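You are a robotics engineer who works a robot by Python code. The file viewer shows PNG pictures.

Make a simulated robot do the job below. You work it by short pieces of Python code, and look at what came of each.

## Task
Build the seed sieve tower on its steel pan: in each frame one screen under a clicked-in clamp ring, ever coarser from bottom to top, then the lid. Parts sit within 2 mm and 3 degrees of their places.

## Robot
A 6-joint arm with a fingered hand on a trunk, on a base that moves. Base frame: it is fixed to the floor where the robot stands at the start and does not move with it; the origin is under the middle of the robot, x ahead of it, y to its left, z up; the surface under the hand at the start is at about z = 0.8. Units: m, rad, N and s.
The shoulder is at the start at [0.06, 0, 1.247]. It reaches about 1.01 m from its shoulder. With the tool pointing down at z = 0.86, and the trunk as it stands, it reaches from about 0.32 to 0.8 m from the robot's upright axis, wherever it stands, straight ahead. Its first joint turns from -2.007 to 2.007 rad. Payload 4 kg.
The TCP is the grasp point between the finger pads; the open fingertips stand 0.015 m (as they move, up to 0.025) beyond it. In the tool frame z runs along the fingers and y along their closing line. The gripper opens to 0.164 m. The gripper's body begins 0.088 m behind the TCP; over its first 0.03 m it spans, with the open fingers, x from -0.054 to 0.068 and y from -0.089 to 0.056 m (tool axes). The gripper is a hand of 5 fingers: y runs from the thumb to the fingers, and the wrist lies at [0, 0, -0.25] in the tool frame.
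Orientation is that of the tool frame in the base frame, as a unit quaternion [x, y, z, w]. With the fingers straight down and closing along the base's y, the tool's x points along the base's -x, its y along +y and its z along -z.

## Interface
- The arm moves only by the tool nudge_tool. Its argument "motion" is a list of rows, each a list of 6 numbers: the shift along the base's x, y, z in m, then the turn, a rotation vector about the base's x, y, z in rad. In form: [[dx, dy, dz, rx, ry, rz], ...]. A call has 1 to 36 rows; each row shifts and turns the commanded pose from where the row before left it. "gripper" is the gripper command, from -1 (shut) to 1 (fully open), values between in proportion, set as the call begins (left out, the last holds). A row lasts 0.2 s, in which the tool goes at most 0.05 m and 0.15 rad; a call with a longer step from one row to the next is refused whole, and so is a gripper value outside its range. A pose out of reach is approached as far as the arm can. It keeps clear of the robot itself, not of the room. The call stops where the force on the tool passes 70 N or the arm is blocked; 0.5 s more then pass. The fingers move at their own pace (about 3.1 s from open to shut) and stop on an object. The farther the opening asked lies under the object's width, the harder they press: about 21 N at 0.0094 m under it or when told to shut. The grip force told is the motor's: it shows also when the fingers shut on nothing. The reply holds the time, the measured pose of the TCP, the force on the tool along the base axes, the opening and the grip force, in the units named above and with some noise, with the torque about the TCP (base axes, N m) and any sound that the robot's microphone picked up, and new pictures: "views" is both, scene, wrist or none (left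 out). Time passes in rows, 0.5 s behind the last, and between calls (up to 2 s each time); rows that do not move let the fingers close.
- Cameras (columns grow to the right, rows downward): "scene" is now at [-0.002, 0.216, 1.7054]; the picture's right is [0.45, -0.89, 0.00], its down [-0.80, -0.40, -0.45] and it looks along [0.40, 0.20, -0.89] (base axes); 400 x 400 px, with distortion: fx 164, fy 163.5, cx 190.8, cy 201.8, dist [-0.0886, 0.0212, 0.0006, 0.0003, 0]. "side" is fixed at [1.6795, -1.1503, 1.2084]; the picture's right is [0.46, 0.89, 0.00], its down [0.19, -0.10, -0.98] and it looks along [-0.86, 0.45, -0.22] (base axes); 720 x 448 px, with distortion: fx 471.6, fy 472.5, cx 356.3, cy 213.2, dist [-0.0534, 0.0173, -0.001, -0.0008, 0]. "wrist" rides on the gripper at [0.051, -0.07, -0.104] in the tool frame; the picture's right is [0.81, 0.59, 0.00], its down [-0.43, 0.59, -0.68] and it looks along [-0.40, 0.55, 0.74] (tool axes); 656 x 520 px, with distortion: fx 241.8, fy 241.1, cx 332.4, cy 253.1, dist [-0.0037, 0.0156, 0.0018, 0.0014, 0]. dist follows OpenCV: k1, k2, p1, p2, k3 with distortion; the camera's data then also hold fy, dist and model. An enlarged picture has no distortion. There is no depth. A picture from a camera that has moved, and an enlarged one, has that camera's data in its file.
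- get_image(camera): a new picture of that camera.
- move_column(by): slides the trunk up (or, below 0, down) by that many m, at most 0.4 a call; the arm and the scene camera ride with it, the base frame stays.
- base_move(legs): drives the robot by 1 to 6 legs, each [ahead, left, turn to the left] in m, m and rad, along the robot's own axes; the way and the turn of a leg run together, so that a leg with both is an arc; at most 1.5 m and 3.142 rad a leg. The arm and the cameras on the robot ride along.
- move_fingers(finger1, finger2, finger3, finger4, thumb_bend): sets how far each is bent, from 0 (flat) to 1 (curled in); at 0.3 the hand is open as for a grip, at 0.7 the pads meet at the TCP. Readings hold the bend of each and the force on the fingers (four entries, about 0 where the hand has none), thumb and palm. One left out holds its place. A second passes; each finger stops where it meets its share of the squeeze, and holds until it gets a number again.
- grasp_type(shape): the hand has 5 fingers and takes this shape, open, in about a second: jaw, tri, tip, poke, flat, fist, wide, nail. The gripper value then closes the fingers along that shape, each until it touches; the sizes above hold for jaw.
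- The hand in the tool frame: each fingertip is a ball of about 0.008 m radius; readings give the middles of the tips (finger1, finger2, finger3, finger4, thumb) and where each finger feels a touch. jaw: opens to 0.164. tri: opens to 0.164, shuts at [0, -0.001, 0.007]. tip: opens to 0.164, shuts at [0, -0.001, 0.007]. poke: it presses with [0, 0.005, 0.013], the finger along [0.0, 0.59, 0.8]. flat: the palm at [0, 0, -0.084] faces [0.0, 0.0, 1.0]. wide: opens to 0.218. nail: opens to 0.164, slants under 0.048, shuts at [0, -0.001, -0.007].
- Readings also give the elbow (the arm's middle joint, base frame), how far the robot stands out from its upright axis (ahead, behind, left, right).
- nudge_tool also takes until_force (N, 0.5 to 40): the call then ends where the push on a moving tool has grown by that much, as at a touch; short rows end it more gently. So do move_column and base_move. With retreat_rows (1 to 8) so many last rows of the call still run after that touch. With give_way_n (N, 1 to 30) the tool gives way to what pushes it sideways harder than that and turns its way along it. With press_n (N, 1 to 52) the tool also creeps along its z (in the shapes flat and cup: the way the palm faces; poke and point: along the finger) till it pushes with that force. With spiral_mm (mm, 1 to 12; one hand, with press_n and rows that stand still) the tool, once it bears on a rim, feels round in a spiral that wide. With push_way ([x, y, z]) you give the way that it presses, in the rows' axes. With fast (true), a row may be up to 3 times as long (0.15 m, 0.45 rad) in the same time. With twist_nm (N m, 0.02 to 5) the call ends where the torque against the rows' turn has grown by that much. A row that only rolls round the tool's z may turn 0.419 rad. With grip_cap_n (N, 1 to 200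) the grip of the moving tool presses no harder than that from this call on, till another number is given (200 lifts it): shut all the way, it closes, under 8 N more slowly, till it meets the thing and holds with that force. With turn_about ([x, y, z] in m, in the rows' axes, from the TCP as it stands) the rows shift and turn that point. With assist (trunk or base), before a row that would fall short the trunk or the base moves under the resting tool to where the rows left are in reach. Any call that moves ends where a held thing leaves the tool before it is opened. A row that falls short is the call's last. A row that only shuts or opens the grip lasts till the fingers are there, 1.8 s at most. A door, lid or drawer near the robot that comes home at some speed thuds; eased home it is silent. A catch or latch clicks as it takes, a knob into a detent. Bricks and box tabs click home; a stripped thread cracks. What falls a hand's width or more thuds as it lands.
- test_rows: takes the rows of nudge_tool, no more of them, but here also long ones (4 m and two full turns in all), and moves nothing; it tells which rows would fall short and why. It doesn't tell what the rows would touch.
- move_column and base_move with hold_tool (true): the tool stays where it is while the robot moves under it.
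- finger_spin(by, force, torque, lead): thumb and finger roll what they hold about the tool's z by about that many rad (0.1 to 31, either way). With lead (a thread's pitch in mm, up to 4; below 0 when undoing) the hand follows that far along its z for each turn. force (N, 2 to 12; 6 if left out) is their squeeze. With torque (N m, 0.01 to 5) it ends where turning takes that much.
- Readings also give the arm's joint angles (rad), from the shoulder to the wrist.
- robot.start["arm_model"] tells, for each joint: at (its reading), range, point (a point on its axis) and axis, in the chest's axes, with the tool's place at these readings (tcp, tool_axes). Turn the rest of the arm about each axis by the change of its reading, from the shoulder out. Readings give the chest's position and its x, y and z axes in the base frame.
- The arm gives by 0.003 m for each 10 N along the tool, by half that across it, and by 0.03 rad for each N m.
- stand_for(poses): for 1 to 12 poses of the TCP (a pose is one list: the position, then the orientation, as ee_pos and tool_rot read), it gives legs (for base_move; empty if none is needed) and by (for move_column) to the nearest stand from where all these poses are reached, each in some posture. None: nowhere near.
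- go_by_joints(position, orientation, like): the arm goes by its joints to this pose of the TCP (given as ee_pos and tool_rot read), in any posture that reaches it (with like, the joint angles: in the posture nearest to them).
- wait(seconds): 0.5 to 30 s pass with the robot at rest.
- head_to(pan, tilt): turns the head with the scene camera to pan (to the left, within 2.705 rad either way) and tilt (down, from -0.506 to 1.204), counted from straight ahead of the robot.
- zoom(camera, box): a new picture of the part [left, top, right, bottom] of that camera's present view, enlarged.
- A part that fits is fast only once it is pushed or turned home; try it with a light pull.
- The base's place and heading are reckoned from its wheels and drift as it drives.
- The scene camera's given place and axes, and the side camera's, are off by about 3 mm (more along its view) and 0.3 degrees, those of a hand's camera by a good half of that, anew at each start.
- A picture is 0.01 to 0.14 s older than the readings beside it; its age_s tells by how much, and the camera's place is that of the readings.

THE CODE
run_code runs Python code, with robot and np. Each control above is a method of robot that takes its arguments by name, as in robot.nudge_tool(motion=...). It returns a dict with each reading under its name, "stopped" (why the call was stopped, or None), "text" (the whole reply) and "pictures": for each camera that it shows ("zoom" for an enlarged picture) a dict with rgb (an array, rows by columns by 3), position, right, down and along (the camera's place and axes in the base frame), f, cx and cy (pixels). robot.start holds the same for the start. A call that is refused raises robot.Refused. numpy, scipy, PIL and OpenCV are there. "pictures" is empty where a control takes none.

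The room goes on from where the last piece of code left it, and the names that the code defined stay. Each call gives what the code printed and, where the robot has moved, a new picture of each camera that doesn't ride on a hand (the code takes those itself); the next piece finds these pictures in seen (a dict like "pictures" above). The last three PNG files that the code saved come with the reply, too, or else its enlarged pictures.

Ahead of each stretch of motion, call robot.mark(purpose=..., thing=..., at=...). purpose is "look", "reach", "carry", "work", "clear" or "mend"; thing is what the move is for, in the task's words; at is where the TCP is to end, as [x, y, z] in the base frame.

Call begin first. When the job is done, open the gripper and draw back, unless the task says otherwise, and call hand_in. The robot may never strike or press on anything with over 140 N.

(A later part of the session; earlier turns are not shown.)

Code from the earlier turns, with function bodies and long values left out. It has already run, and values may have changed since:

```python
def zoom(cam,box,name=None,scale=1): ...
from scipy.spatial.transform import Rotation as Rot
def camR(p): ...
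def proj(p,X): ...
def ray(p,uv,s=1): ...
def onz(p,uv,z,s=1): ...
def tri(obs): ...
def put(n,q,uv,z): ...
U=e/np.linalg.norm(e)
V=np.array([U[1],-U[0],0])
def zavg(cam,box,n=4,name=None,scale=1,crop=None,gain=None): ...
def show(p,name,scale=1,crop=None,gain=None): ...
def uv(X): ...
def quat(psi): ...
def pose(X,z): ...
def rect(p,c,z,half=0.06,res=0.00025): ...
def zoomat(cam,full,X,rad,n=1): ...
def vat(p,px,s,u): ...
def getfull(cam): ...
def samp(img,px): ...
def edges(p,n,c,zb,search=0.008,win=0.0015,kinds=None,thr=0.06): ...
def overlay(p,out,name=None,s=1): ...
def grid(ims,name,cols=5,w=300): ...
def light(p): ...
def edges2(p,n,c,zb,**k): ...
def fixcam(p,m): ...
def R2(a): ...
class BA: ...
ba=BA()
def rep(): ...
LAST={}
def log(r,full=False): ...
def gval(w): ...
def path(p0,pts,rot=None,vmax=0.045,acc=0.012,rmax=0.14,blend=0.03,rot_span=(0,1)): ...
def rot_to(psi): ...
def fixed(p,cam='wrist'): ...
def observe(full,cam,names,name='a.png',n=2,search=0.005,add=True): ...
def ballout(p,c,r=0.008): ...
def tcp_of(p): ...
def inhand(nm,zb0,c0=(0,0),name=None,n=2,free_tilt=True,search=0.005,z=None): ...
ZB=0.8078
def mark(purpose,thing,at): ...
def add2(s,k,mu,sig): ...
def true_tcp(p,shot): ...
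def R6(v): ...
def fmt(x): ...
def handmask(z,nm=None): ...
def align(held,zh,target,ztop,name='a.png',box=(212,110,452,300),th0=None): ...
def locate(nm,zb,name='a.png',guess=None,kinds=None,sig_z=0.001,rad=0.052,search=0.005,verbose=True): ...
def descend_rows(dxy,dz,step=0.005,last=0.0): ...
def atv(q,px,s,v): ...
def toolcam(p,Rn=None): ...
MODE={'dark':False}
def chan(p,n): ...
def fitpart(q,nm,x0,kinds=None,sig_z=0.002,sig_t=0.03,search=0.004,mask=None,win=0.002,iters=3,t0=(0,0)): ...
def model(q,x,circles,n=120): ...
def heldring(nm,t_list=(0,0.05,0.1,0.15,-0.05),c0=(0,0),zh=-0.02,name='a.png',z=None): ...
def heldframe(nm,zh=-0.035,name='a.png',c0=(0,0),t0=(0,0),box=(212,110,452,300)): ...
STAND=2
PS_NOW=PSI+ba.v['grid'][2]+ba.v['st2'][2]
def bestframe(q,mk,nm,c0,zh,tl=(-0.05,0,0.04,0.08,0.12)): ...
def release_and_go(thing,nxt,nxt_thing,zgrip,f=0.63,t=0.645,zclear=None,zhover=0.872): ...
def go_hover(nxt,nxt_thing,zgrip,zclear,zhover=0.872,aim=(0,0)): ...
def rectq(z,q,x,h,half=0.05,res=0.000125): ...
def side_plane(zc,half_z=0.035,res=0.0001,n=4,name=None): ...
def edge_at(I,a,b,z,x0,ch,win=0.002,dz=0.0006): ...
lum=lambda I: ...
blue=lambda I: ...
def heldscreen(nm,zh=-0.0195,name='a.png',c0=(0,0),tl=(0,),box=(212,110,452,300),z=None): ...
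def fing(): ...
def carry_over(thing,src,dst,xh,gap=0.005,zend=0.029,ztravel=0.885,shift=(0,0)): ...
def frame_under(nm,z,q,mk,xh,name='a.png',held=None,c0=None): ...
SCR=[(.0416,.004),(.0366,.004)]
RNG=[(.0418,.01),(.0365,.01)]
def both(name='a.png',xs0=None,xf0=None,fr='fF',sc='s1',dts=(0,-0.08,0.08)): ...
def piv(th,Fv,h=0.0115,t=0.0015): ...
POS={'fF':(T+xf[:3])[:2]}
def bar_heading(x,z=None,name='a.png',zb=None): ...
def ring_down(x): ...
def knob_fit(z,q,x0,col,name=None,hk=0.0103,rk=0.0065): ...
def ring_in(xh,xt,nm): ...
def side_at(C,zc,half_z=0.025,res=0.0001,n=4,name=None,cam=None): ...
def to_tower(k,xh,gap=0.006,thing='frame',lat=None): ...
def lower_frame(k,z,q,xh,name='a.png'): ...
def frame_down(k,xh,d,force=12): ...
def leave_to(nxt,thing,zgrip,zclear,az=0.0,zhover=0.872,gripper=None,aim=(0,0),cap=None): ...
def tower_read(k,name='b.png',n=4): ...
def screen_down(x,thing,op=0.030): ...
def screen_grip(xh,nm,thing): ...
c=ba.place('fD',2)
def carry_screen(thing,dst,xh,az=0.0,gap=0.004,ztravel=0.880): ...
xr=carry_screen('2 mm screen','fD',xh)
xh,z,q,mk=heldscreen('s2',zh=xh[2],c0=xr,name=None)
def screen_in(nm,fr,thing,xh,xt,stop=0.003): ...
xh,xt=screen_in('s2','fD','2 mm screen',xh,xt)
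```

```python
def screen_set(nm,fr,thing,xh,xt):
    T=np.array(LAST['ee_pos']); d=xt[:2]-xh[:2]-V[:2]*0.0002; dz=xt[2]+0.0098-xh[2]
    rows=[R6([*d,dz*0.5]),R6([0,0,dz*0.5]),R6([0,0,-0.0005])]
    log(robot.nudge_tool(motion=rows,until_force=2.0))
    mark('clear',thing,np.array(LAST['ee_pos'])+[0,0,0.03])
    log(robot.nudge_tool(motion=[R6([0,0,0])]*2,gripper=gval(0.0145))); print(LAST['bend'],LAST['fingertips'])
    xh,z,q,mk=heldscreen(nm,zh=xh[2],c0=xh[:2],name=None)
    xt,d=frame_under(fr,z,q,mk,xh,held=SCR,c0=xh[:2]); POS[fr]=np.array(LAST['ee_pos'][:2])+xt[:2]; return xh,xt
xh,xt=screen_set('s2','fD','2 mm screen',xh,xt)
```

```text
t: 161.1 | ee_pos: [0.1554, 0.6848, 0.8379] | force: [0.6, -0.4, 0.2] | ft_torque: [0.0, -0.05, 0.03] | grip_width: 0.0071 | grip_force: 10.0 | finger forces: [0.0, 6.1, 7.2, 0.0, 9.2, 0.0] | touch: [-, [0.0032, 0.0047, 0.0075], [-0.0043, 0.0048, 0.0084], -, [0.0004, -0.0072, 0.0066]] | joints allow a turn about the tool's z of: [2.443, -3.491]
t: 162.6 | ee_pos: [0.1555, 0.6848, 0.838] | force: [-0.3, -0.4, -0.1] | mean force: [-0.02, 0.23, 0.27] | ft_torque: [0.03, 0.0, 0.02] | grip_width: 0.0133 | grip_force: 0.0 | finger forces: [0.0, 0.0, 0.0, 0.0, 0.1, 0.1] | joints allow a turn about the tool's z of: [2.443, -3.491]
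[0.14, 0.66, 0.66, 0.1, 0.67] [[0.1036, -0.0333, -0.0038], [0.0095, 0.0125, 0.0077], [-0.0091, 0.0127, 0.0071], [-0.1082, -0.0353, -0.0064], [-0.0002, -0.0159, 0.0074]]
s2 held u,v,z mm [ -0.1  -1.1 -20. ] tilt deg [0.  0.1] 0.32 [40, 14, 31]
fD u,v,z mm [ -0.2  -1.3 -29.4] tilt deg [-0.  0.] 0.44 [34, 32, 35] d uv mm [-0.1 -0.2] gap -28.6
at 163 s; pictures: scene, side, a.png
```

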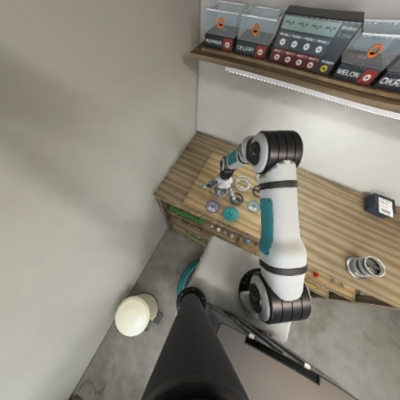

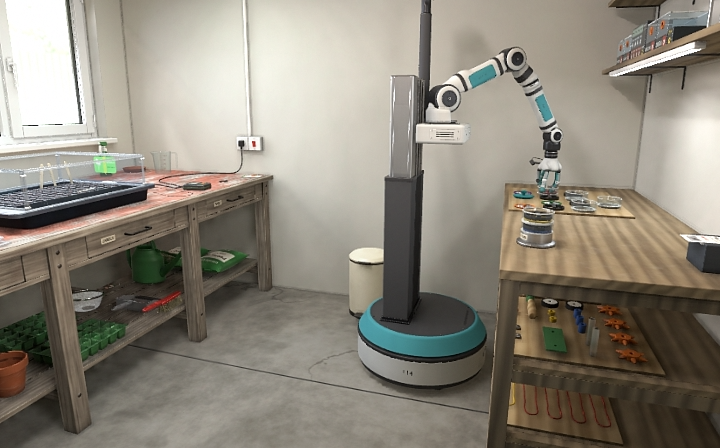

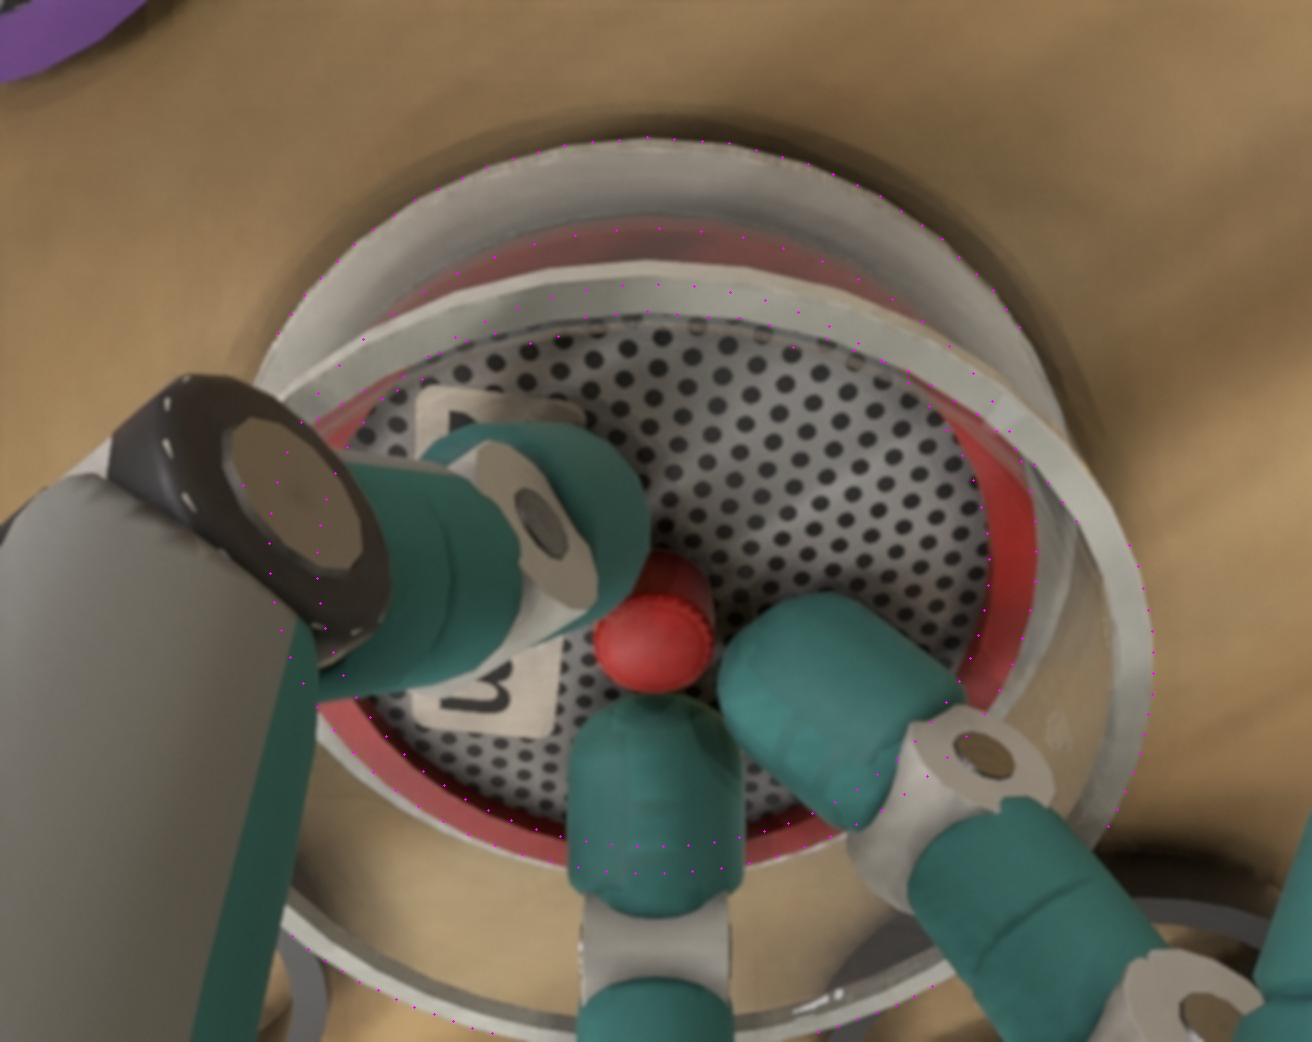

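```python
leave_to('rA','clamp ring',0.8263,0.866,aim=(V*-0.0015)[:2])
if not LAST['stopped']:
    MODE['dark']=False; x=locate('rA',ZB); bar_heading(x,name='b.png')
```

```text
13 every row is in reach
t: 165.8 | ee_pos: [0.3946, 0.4425, 0.8714] | force: [0.4, 0.1, -0.1] | ft_torque: [-0.03, 0.0, 0.03] | grip_width: 0.0133 | grip_force: 0.1 | finger forces: [0.0, 0.0, 0.0, 0.0, 0.0, 0.0] | joints allow a turn about the tool's z of: [3.142, -2.793]
tri [0.0, 0.66, 0.66, 0.08, 0.67] [[0.1121, -0.0369, -0.0099], [0.0095, 0.0125, 0.0077], [-0.0091, 0.0127, 0.0071], [-0.1097, -0.035, -0.0067], [-0.0002, -0.0159, 0.0074]]
rA from TCP u,v,z mm [  3.    0.4 -63.4] tilt deg [-0. -0.] 0.26 [('ro', 42), ('ri', 30), ('rib', 31)] | against plan uv [-0.3 -1.1]
at 166 s; pictures: scene, side, a.png, b.png
```

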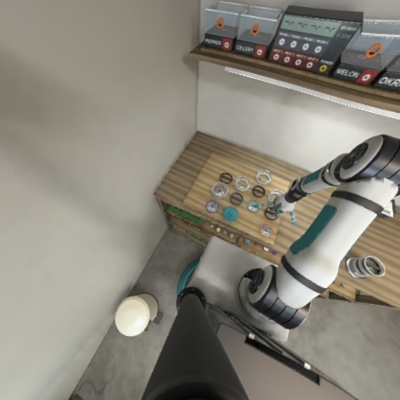

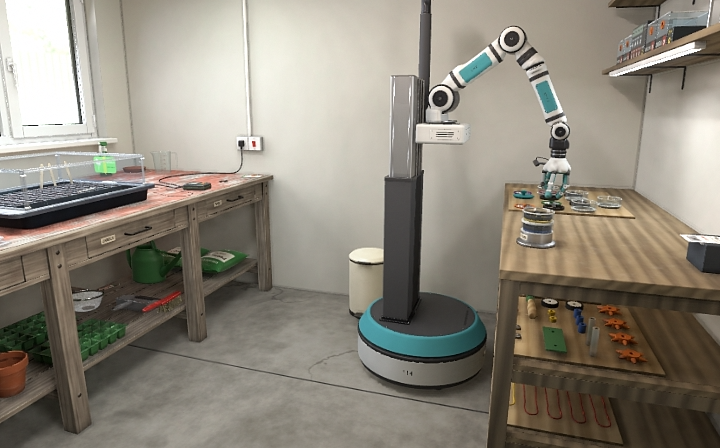

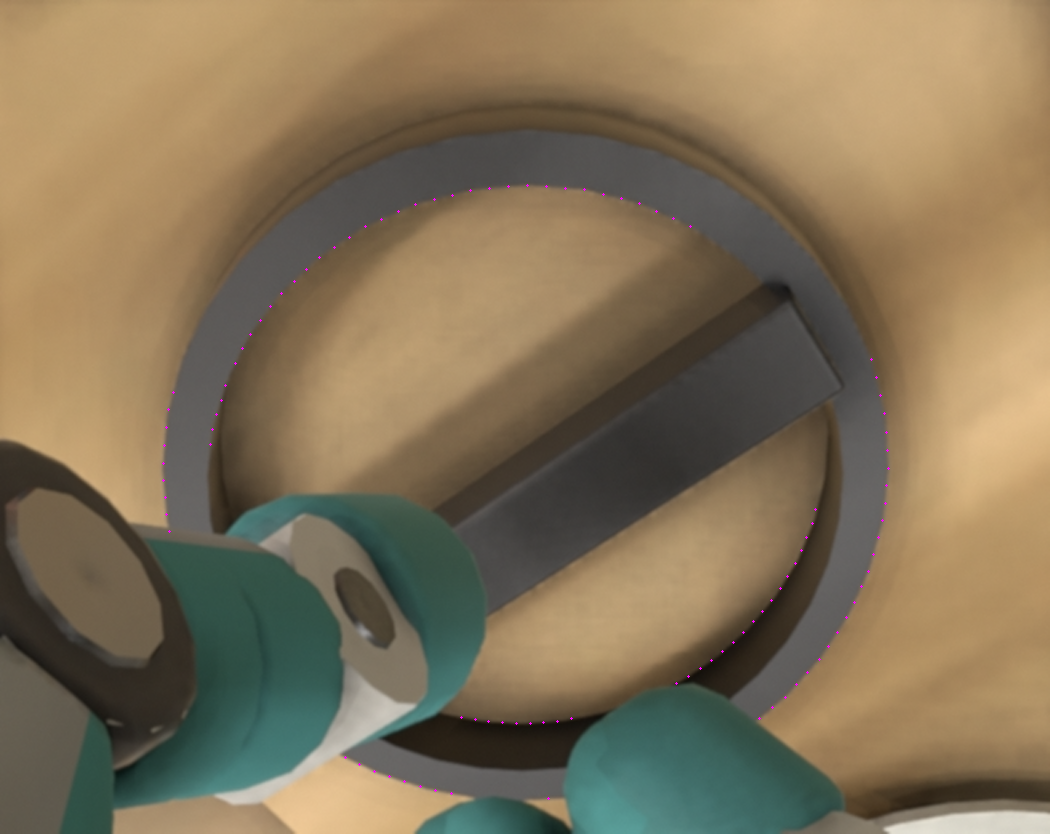

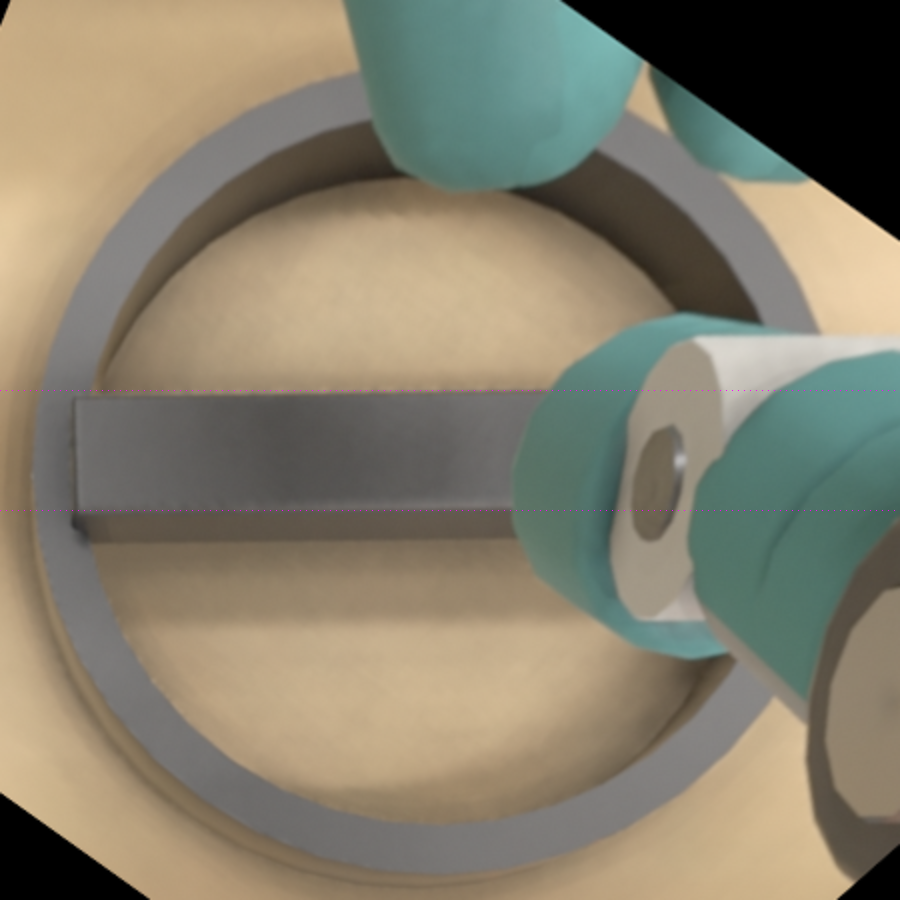

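```python
def ring_pick(x,nm):
    T=np.array(LAST['ee_pos']); d=x[:2]+V[:2]*0.0010; dz=x[2]+0.0188
    mark('reach','clamp ring',T+[*d,dz])
    rows=path(T,[T+[*d,dz*0.5],T+[*d,dz]],acc=0.003,vmax=0.012,blend=0.008)
    log(robot.nudge_tool(motion=rows,gripper=gval(0.029),grip_cap_n=20)); fing()
    if LAST['stopped'] or max(LAST['finger forces'])>0.8: return None
    xh,z,q,mk=heldring(nm,t_list=(0,),c0=(-0.001*V)[:2],zh=-0.0188,name='b.png')
    if np.linalg.norm(xh[:2]+0.001*V[:2])>0.003 or abs(xh[2]+0.019)>0.002: print('CHECK'); return None
    log(robot.move_fingers(finger1=0,finger2=0.76,finger3=0.76,finger4=0,thumb_bend=0.70)); fing()
    log(robot.wait(seconds=0.5)); fing()
    xh,z,q,mk=heldring(nm,c0=(0.001*V)[:2],zh=-0.0193); return xh
xh=ring_pick(x,'rA')
```

```text
t: 167.4 | ee_pos: [0.3928, 0.4477, 0.8267] | force: [-0.5, 0.0, 0.1] | ft_torque: [0.0, -0.01, 0.02] | grip_width: 0.0273 | grip_force: 0.1 | finger forces: [0.0, 0.0, 0.0, 0.0, 0.0, 0.1] | joints allow a turn about the tool's z of: [3.142, -2.793]
  bend [0.0, 0.63, 0.63, 0.08, 0.63] tips [[0.0128, 0.0179, 0.0069], [-0.0125, 0.0182, 0.0072], [-0.0001, -0.0229, 0.0074]]
rA u,v,z mm [ -0.7  -1.9 -19.1] tilt deg [-0.1 -0.2] 0.25
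t: 168.7 | ee_pos: [0.3923, 0.4475, 0.8263] | force: [-0.2, -0.7, 0.3] | mean force: [-0.42, -0.32, 1.43] | ft_torque: [0.06, -0.02, 0.0] | grip_width: 0.1087 | grip_force: 15.2 | finger forces: [0.1, 7.9, 8.0, 0.1, 15.0, 0.0] | touch: [-, [0.0071, 0.0085, 0.0063], [-0.0068, 0.0082, 0.0069], -, [0.0003, -0.0041, 0.007]]
  bend [0.0, 0.67, 0.67, 0.08, 0.7] tips [[0.0075, 0.0128, 0.0065], [-0.0069, 0.0126, 0.0066], [-0.0001, -0.0095, 0.0067]]
t: 169.2 | ee_pos: [0.3934, 0.4483, 0.8271] | force: [1.0, 0.2, 0.2] | mean force: [0.17, -0.18, 0.78] | ft_torque: [0.02, -0.03, 0.01] | grip_width: 0.1081 | grip_force: 15.0 | finger forces: [0.0, 7.9, 7.7, 0.0, 14.9, 0.0] | touch: [-, [0.0072, 0.0088, 0.0059], [-0.0066, 0.008, 0.0059], -, [-0.0001, -0.004, 0.0076]]
  bend [0.0, 0.67, 0.67, 0.08, 0.7] tips [[0.0075, 0.0128, 0.0065], [-0.0083, 0.0128, 0.0062], [-0.0001, -0.0095, 0.0067]]
rA u,v,z mm [ -0.4   0.5 -18.4] tilt deg [0.8 0.1] 0.28
at 169 s; pictures: scene, side, b.png, a.png
```

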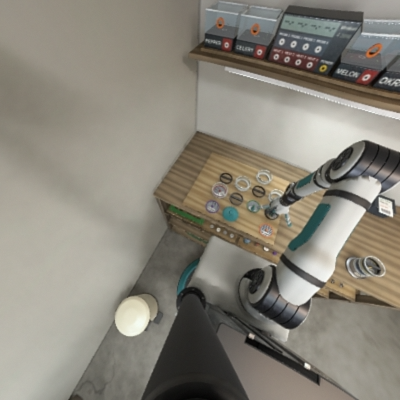

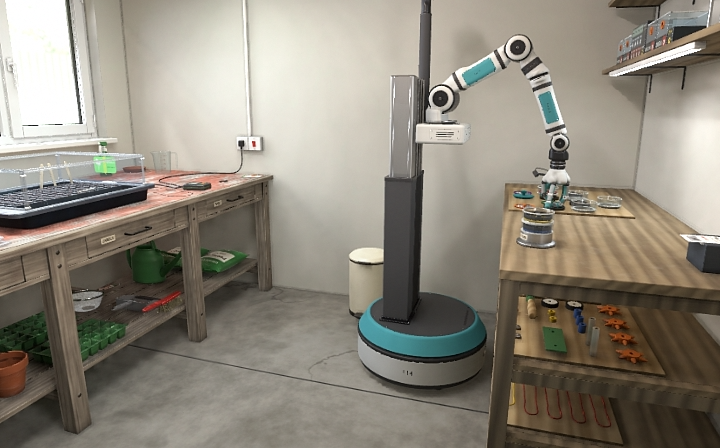

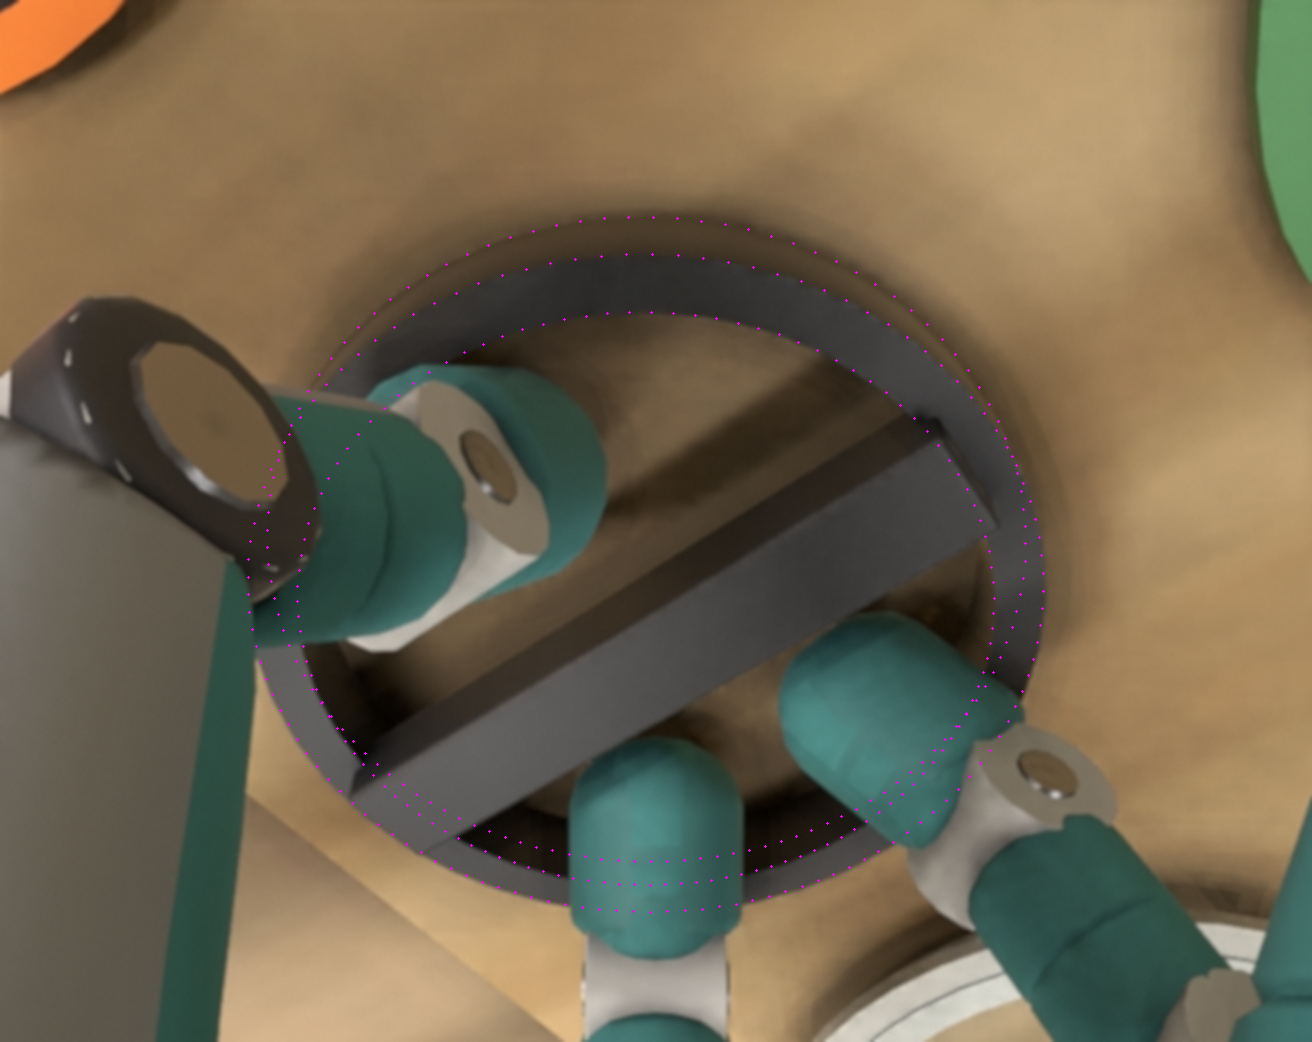

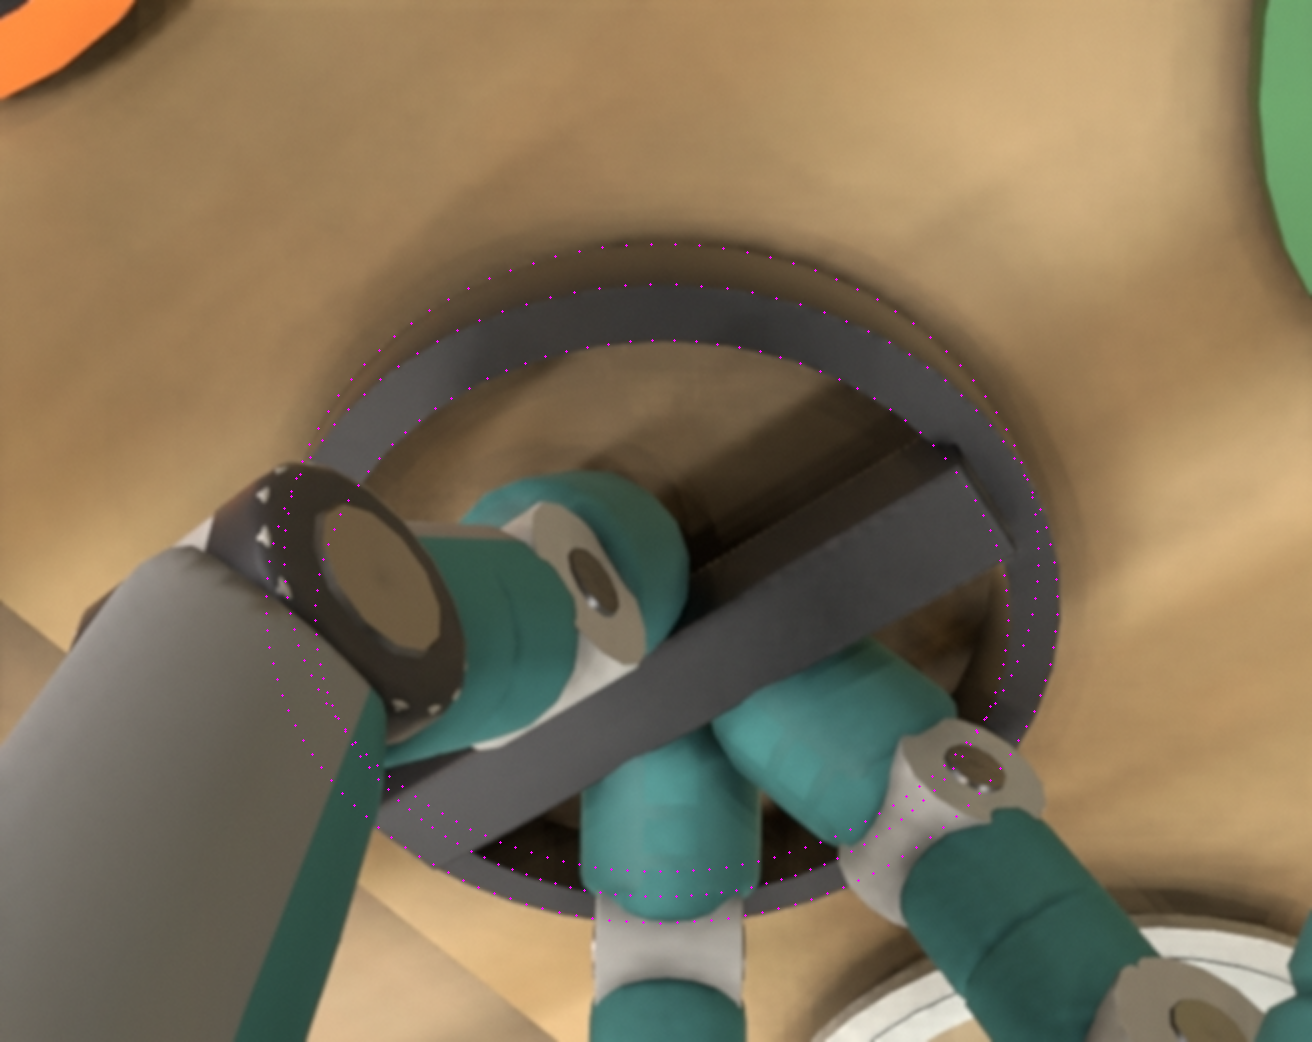

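```python
carry_over('clamp ring','rA','fD',xh,gap=0.005,zend=0.034,ztravel=0.882)
xh,z,q,mk=heldring('rA',c0=xh[:2],zh=xh[2],name=None)
xt,d=frame_under('fD',z,q,mk,xh,held=RNG)
x_,o_,e_=fitpart(q,'s2',xt[:3]+[0,0,0.0097],mask=mk,sig_z=0.0003,sig_t=0.002,search=0.002); print('screen in frame',fmt(np.r_[x_[:3]-xt[:3],x_[3:]]),e_,[len(p_) for k,p_ in o_])
```

```text
15 every row is in reach
t: 172.6 | ee_pos: [0.1547, 0.6832, 0.8693] | force: [0.1, -0.2, 0.1] | ft_torque: [-0.02, -0.01, -0.02] | grip_width: 0.1081 | grip_force: 14.5 | finger forces: [0.0, 8.0, 7.8, 0.0, 14.8, 0.1] | touch: [-, [0.0067, 0.0095, 0.0048], [-0.007, 0.0088, 0.006], -, [0.0, -0.0044, 0.0078]] | joints allow a turn about the tool's z of: [2.443, -3.491]
  bend [0.0, 0.66, 0.66, 0.08, 0.7] tips [[0.0075, 0.0132, 0.0077], [-0.0082, 0.0139, 0.0069], [-0.0001, -0.0095, 0.0067]]
rA u,v,z mm [ -0.6   0.4 -18.3] tilt deg [4.8 0.4] 0.33
fD u,v,z mm [  0.2   0.1 -61.5] tilt deg [0.1 0. ] 0.55 [24, 37, 35] d uv mm [ 0.8 -0.4] gap 5.2
screen in frame u,v,z mm [0.2 0.1 9.7] tilt deg [0. 0.] 0.7527511368440182 [16, 25, 28]
at 173 s; pictures: scene, side, a.png
```

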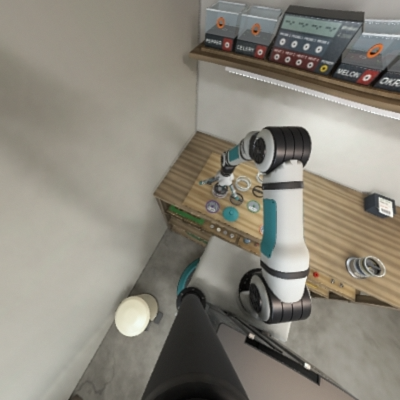

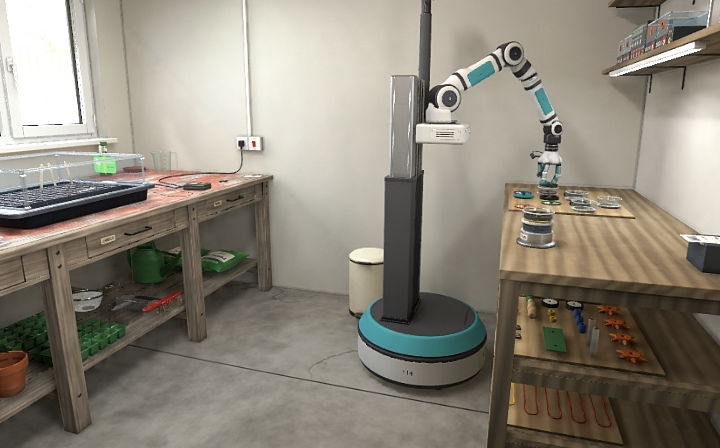

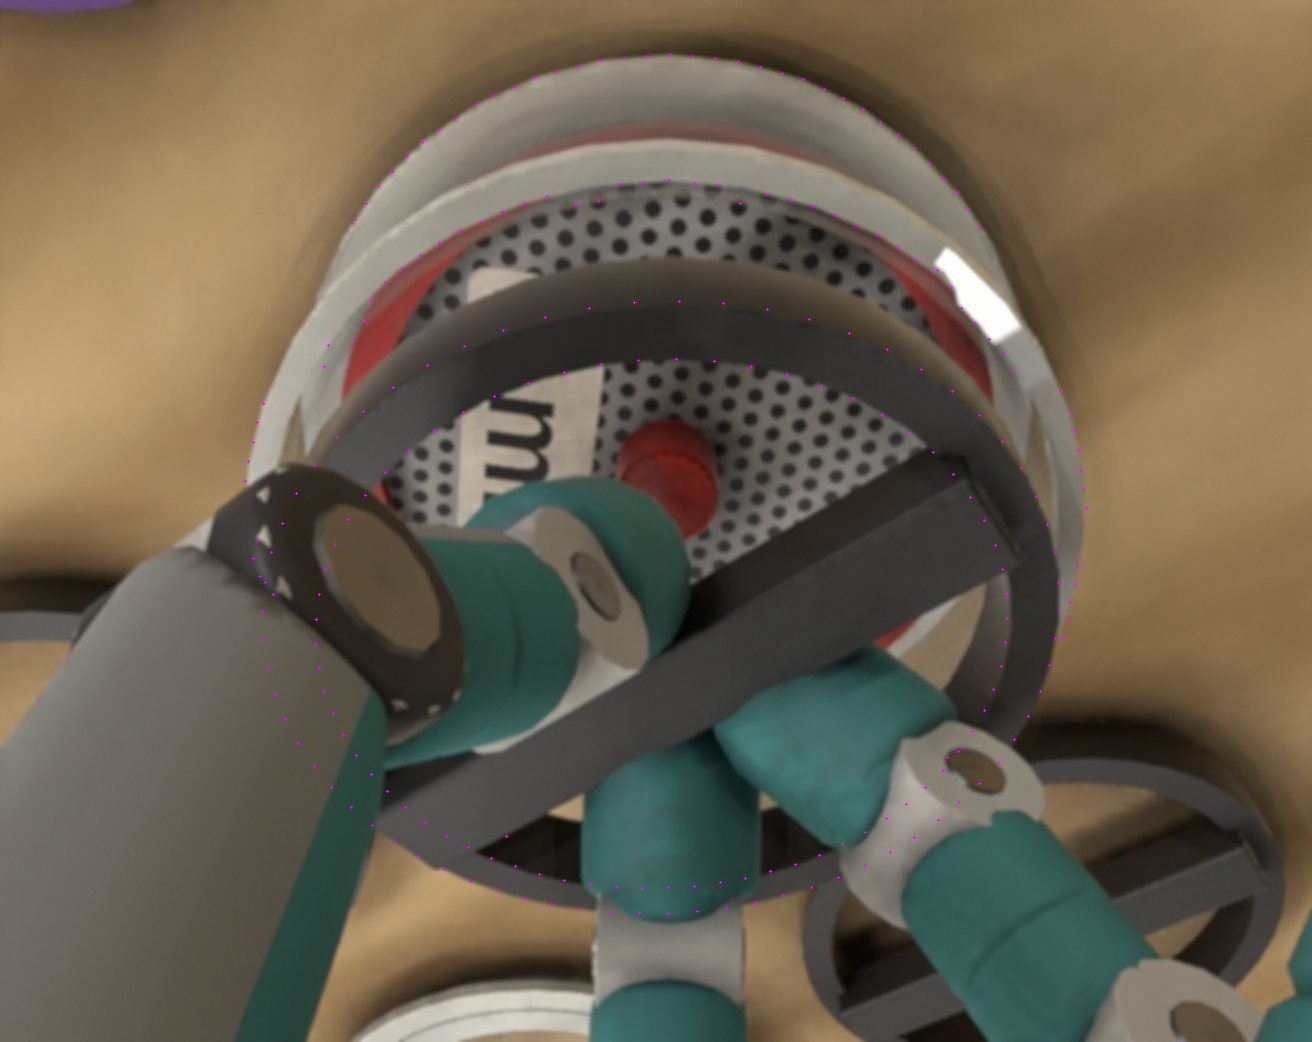

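```python
def ring_in(xh,xt,nm,fr,keep=0.5):
    T=np.array(LAST['ee_pos']); rv=-np.r_[xh[3:],0]; a=np.linalg.norm(rv); rv=rv*max(0,1-np.radians(keep)/max(a,1e-6))
    p=Rot.from_rotvec(rv).apply(xh[:3]); d=xt[:2]-p[:2]; dz=(xt[2]+0.014)-p[2]
    mark('carry','clamp ring',T+[*d,dz])
    rows=[[float(v) for v in np.r_[d*0.6,-0.0005,rv*0.6]],[float(v) for v in np.r_[d*0.4,-0.001,rv*0.4]],R6([0,0,-0.003])]
    rem=dz+0.0045+0.005; n=int(np.ceil(-rem/0.005)); rows+=[R6([0,0,rem/n])]*n
    log(robot.nudge_tool(motion=rows,until_force=8)); fing()
    xh,z,q,mk=heldring(nm,c0=p[:2],zh=p[2],name=None,t_list=(0,0.03,-0.03))
    xt,d=frame_under(fr,z,q,mk,xh,held=RNG,c0=xh[:2])
    return T[2]+dz,xh,xt
zseat,xh,xt=ring_in(xh,xt,'rA','fD'); print(zseat)
```

```text
t: 174.4 | ee_pos: [0.1525, 0.6854, 0.8452] | force: [0.1, -0.1, 0.2] | ft_torque: [0.02, 0.0, 0.03] | grip_width: 0.1081 | grip_force: 15.2 | finger forces: [0.1, 7.9, 7.9, 0.1, 14.9, 0.1] | touch: [-, [0.0069, 0.009, 0.0061], [-0.0063, 0.0085, 0.0057], -, [-0.0003, -0.0042, 0.0072]] | joints allow a turn about the tool's z of: [2.269, -3.665]
  bend [0.0, 0.66, 0.66, 0.08, 0.7] tips [[0.0075, 0.0132, 0.0077], [-0.0082, 0.0139, 0.0069], [-0.0001, -0.0095, 0.0067]]
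rA u,v,z mm [ -1.1   1.7 -17.9] tilt deg [0.3 1.5] 1.03
fD u,v,z mm [ -1.7   1.3 -37.2] tilt deg [0. 0.] 0.51 [38, 39, 38] d uv mm [-0.6 -0.4] gap -18.7
0.8400138017060113
at 174 s; pictures: scene, side, a.png
```

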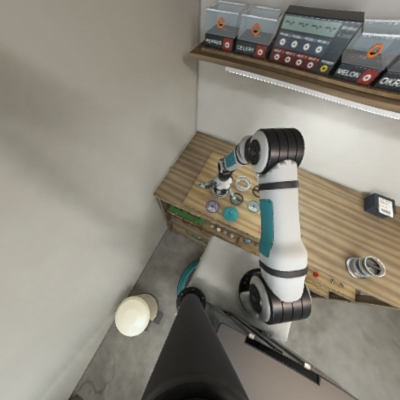

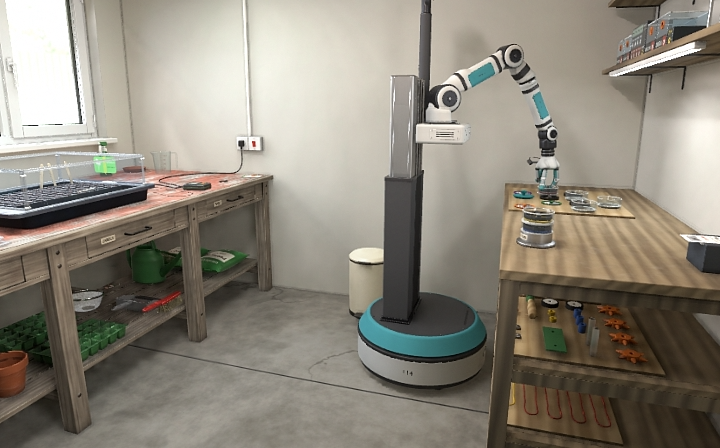

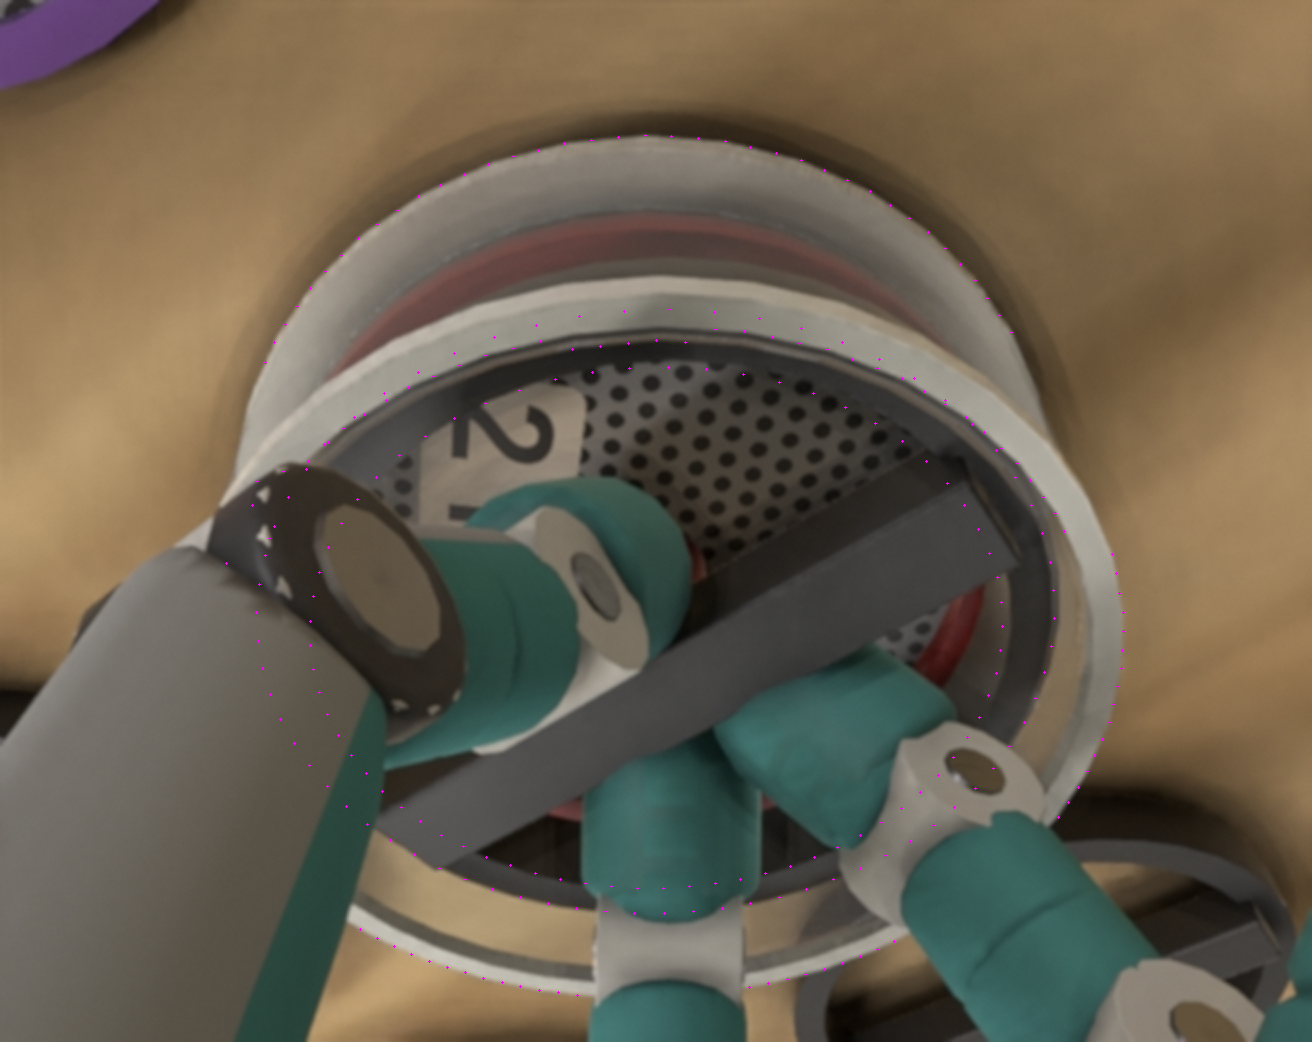

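```python
def ring_press(nm,fr,sc,xh,d,zseat):
    T=np.array(LAST['ee_pos'])
    mark('work','clamp ring',[*(T[:2]+d),zseat])
    log(robot.nudge_tool(motion=[R6([*d,-0.001])]+[R6([0,0,-0.002])]*7,until_force=15)); fing()
    xh,z,q,mk=heldring(nm,c0=xh[:2],zh=xh[2],name=None,t_list=(0,0.03,-0.03))
    xt,d=frame_under(fr,z,q,mk,xh,held=RNG,c0=xh[:2])
    x_,o_,e_=fitpart(q,sc,xt[:3]+[0,0,0.0097],mask=mk,sig_z=0.0003,sig_t=0.002,search=0.002); print('screen in frame',fmt(np.r_[x_[:3]-xt[:3],x_[3:]]),e_,[len(p_) for k,p_ in o_])
    C=np.array(LAST['ee_pos'][:2])+xt[:2]; side_at(C,ZB+0.02,0.03,name='b.png')
    return xh,xt
xh,xt=ring_press('rA','fD','s2',xh,(-U*0.0009-V*0.0005)[:2],zseat)
```

```text
t: 176.5 | ee_pos: [0.1515, 0.6841, 0.8407] | force: [0.6, 1.3, 3.5] | ft_torque: [-0.04, 0.02, 0.03] | grip_width: 0.1077 | grip_force: 8.0 | finger forces: [0.0, 5.1, 4.8, 0.0, 7.1, 0.1] | touch: [-, [0.0056, 0.0075, 0.0064], [-0.0073, 0.007, 0.0062], -, [0.0001, -0.0061, 0.0096]] | joints allow a turn about the tool's z of: [2.269, -3.665] | heard: snap | stopped in row 8: the force on the tool changed by as much as was asked; the commanded pose now lies on the row's line, as far along as the tool got
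  bend [0.0, 0.67, 0.67, 0.08, 0.7] tips [[0.0072, 0.0126, 0.0051], [-0.0077, 0.0119, 0.0061], [-0.0001, -0.0119, 0.0083]]
rA u,v,z mm [ -0.9  -0.5 -17.5] tilt deg [0.3 0.6] 0.69
fD u,v,z mm [ -0.6  -0.7 -33. ] tilt deg [0. 0.] 0.48 [38, 38, 37] d uv mm [ 0.3 -0.2] gap -22.5
screen in frame u,v,z mm [0.1 1.7 9.7] tilt deg [0. 0.] 0.5485766196023852 [3, 8, 28]
at 177 s; pictures: scene, side, a.png, b.png
```

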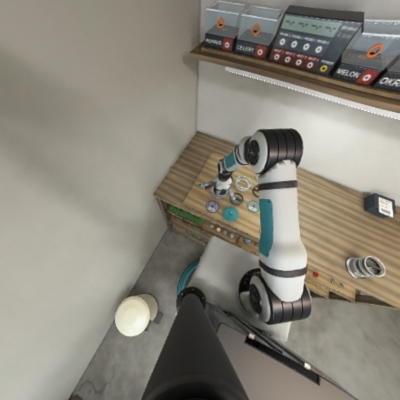

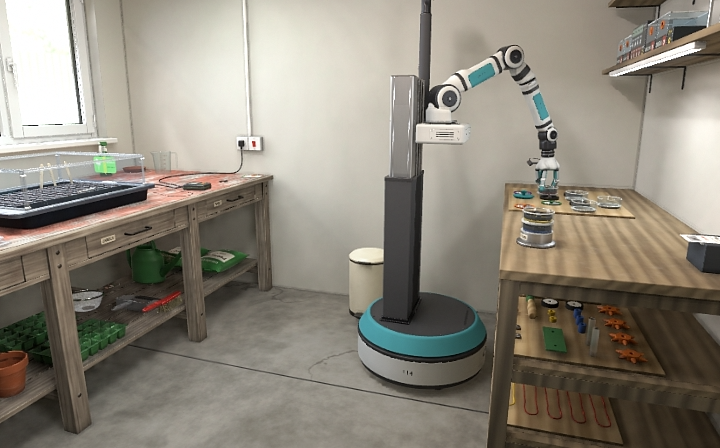

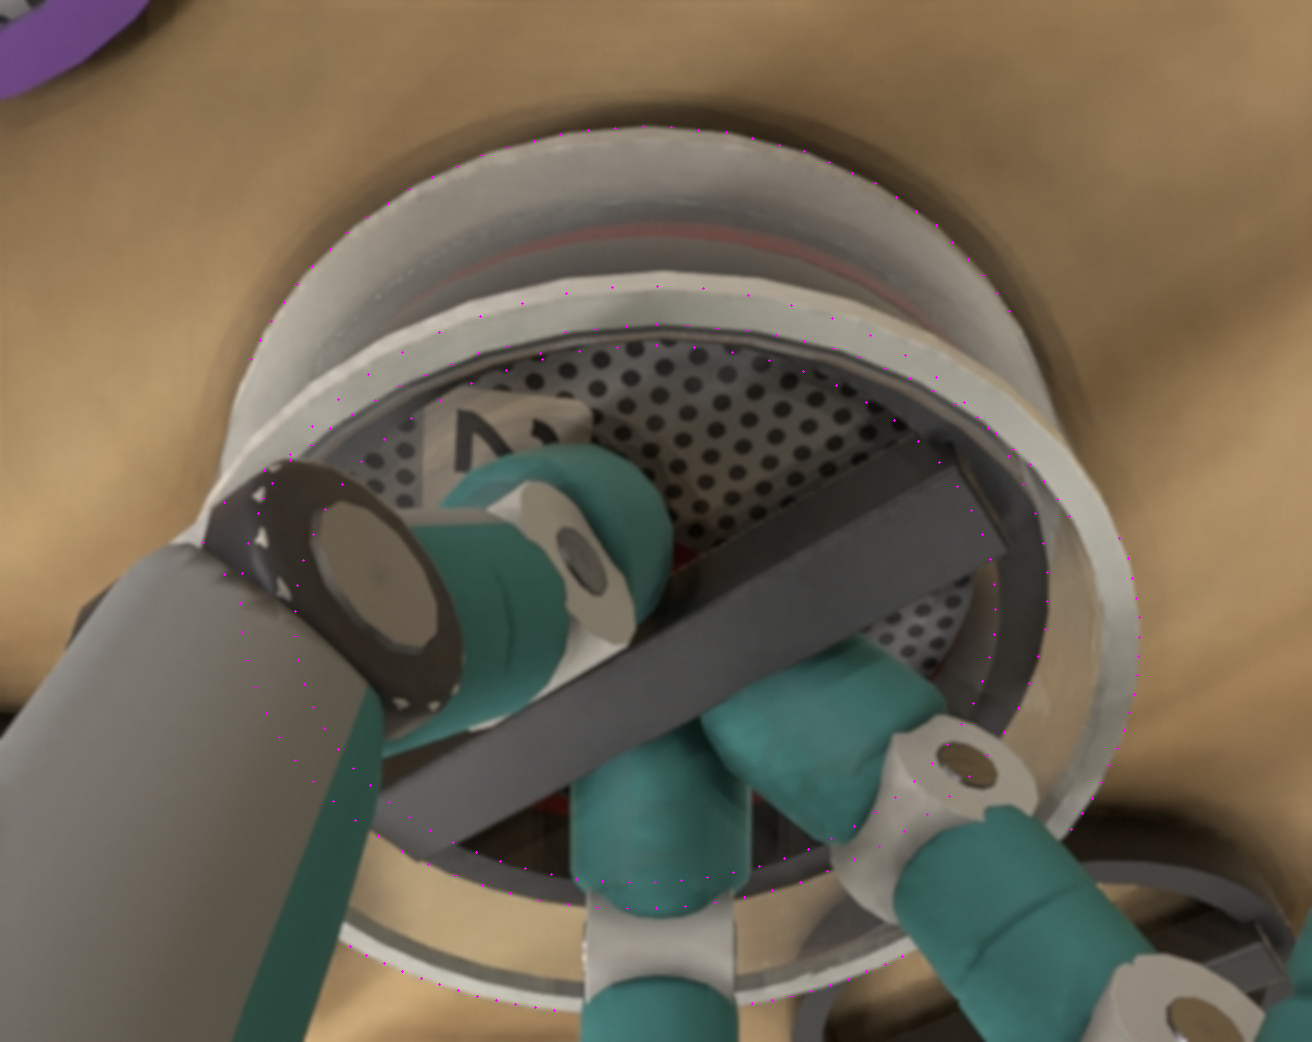

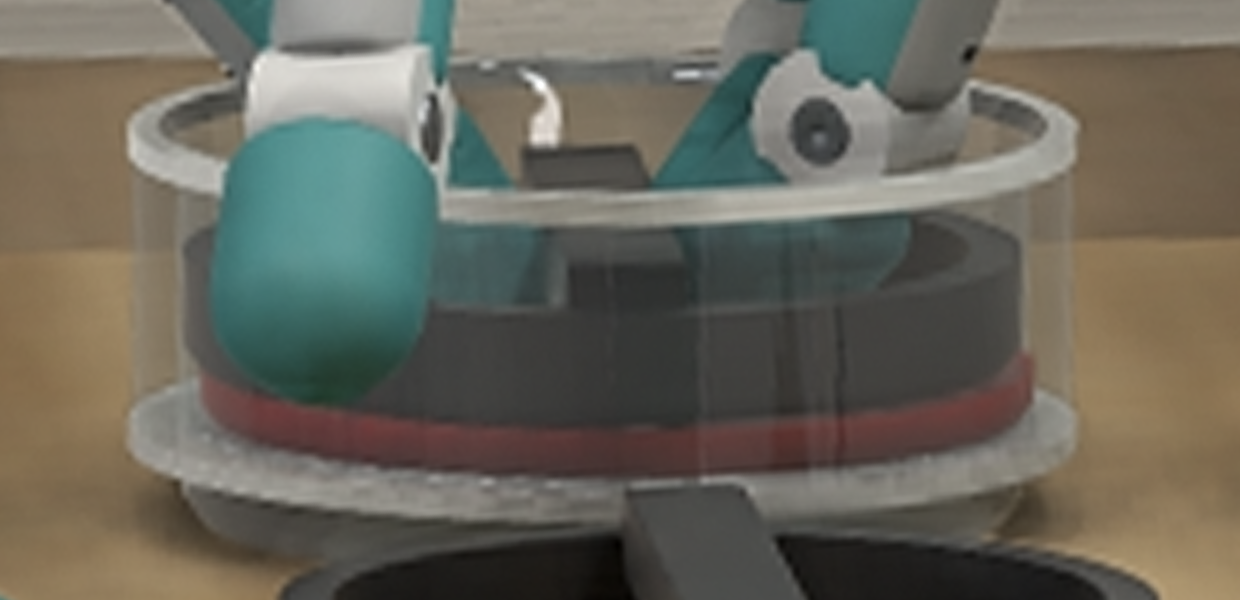

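```python
def pull_test(fr,xt):
    T=np.array(LAST['ee_pos'])
    mark('work','clamp ring',T+[0,0,0.012])
    log(robot.nudge_tool(motion=[R6([0,0,0.002]),R6([0,0,0.004]),R6([0,0,0.004]),R6([0,0,0.003])])); fing()
    z=zavg('wrist',(212,110,452,300),2); q=toolcam(z); mk=handmask(z)
    xh,o1=bestframe(q,mk,fr,xt[:2],xt[2]-0.001); overlay(z,o1,'a.png',2)
    side_at(T[:2]+xt[:2],ZB+0.03,0.035,name='b.png'); return xh
xh=pull_test('fD',xt)
```

```text
t: 177.8 | ee_pos: [0.1521, 0.6821, 0.8523] | force: [-0.5, -0.3, 0.3] | ft_torque: [-0.02, 0.0, 0.0] | grip_width: 0.1075 | grip_force: 9.9 | finger forces: [0.0, 5.5, 5.3, 0.0, 9.6, 0.1] | touch: [-, [0.0059, 0.0069, 0.0058], [-0.0067, 0.0062, 0.0061], -, [0.0003, -0.006, 0.0081]] | joints allow a turn about the tool's z of: [2.269, -3.665]
  bend [0.0, 0.68, 0.67, 0.07, 0.69] tips [[0.0072, 0.0126, 0.0051], [-0.0077, 0.0119, 0.0061], [-0.0006, -0.0112, 0.0078]]
fD held u,v,z mm [ -0.7   0.9 -32.9] tilt deg [-3.9 -0. ] 0.49 [38, 37, 35]
at 178 s; pictures: scene, side, a.png, b.png
```

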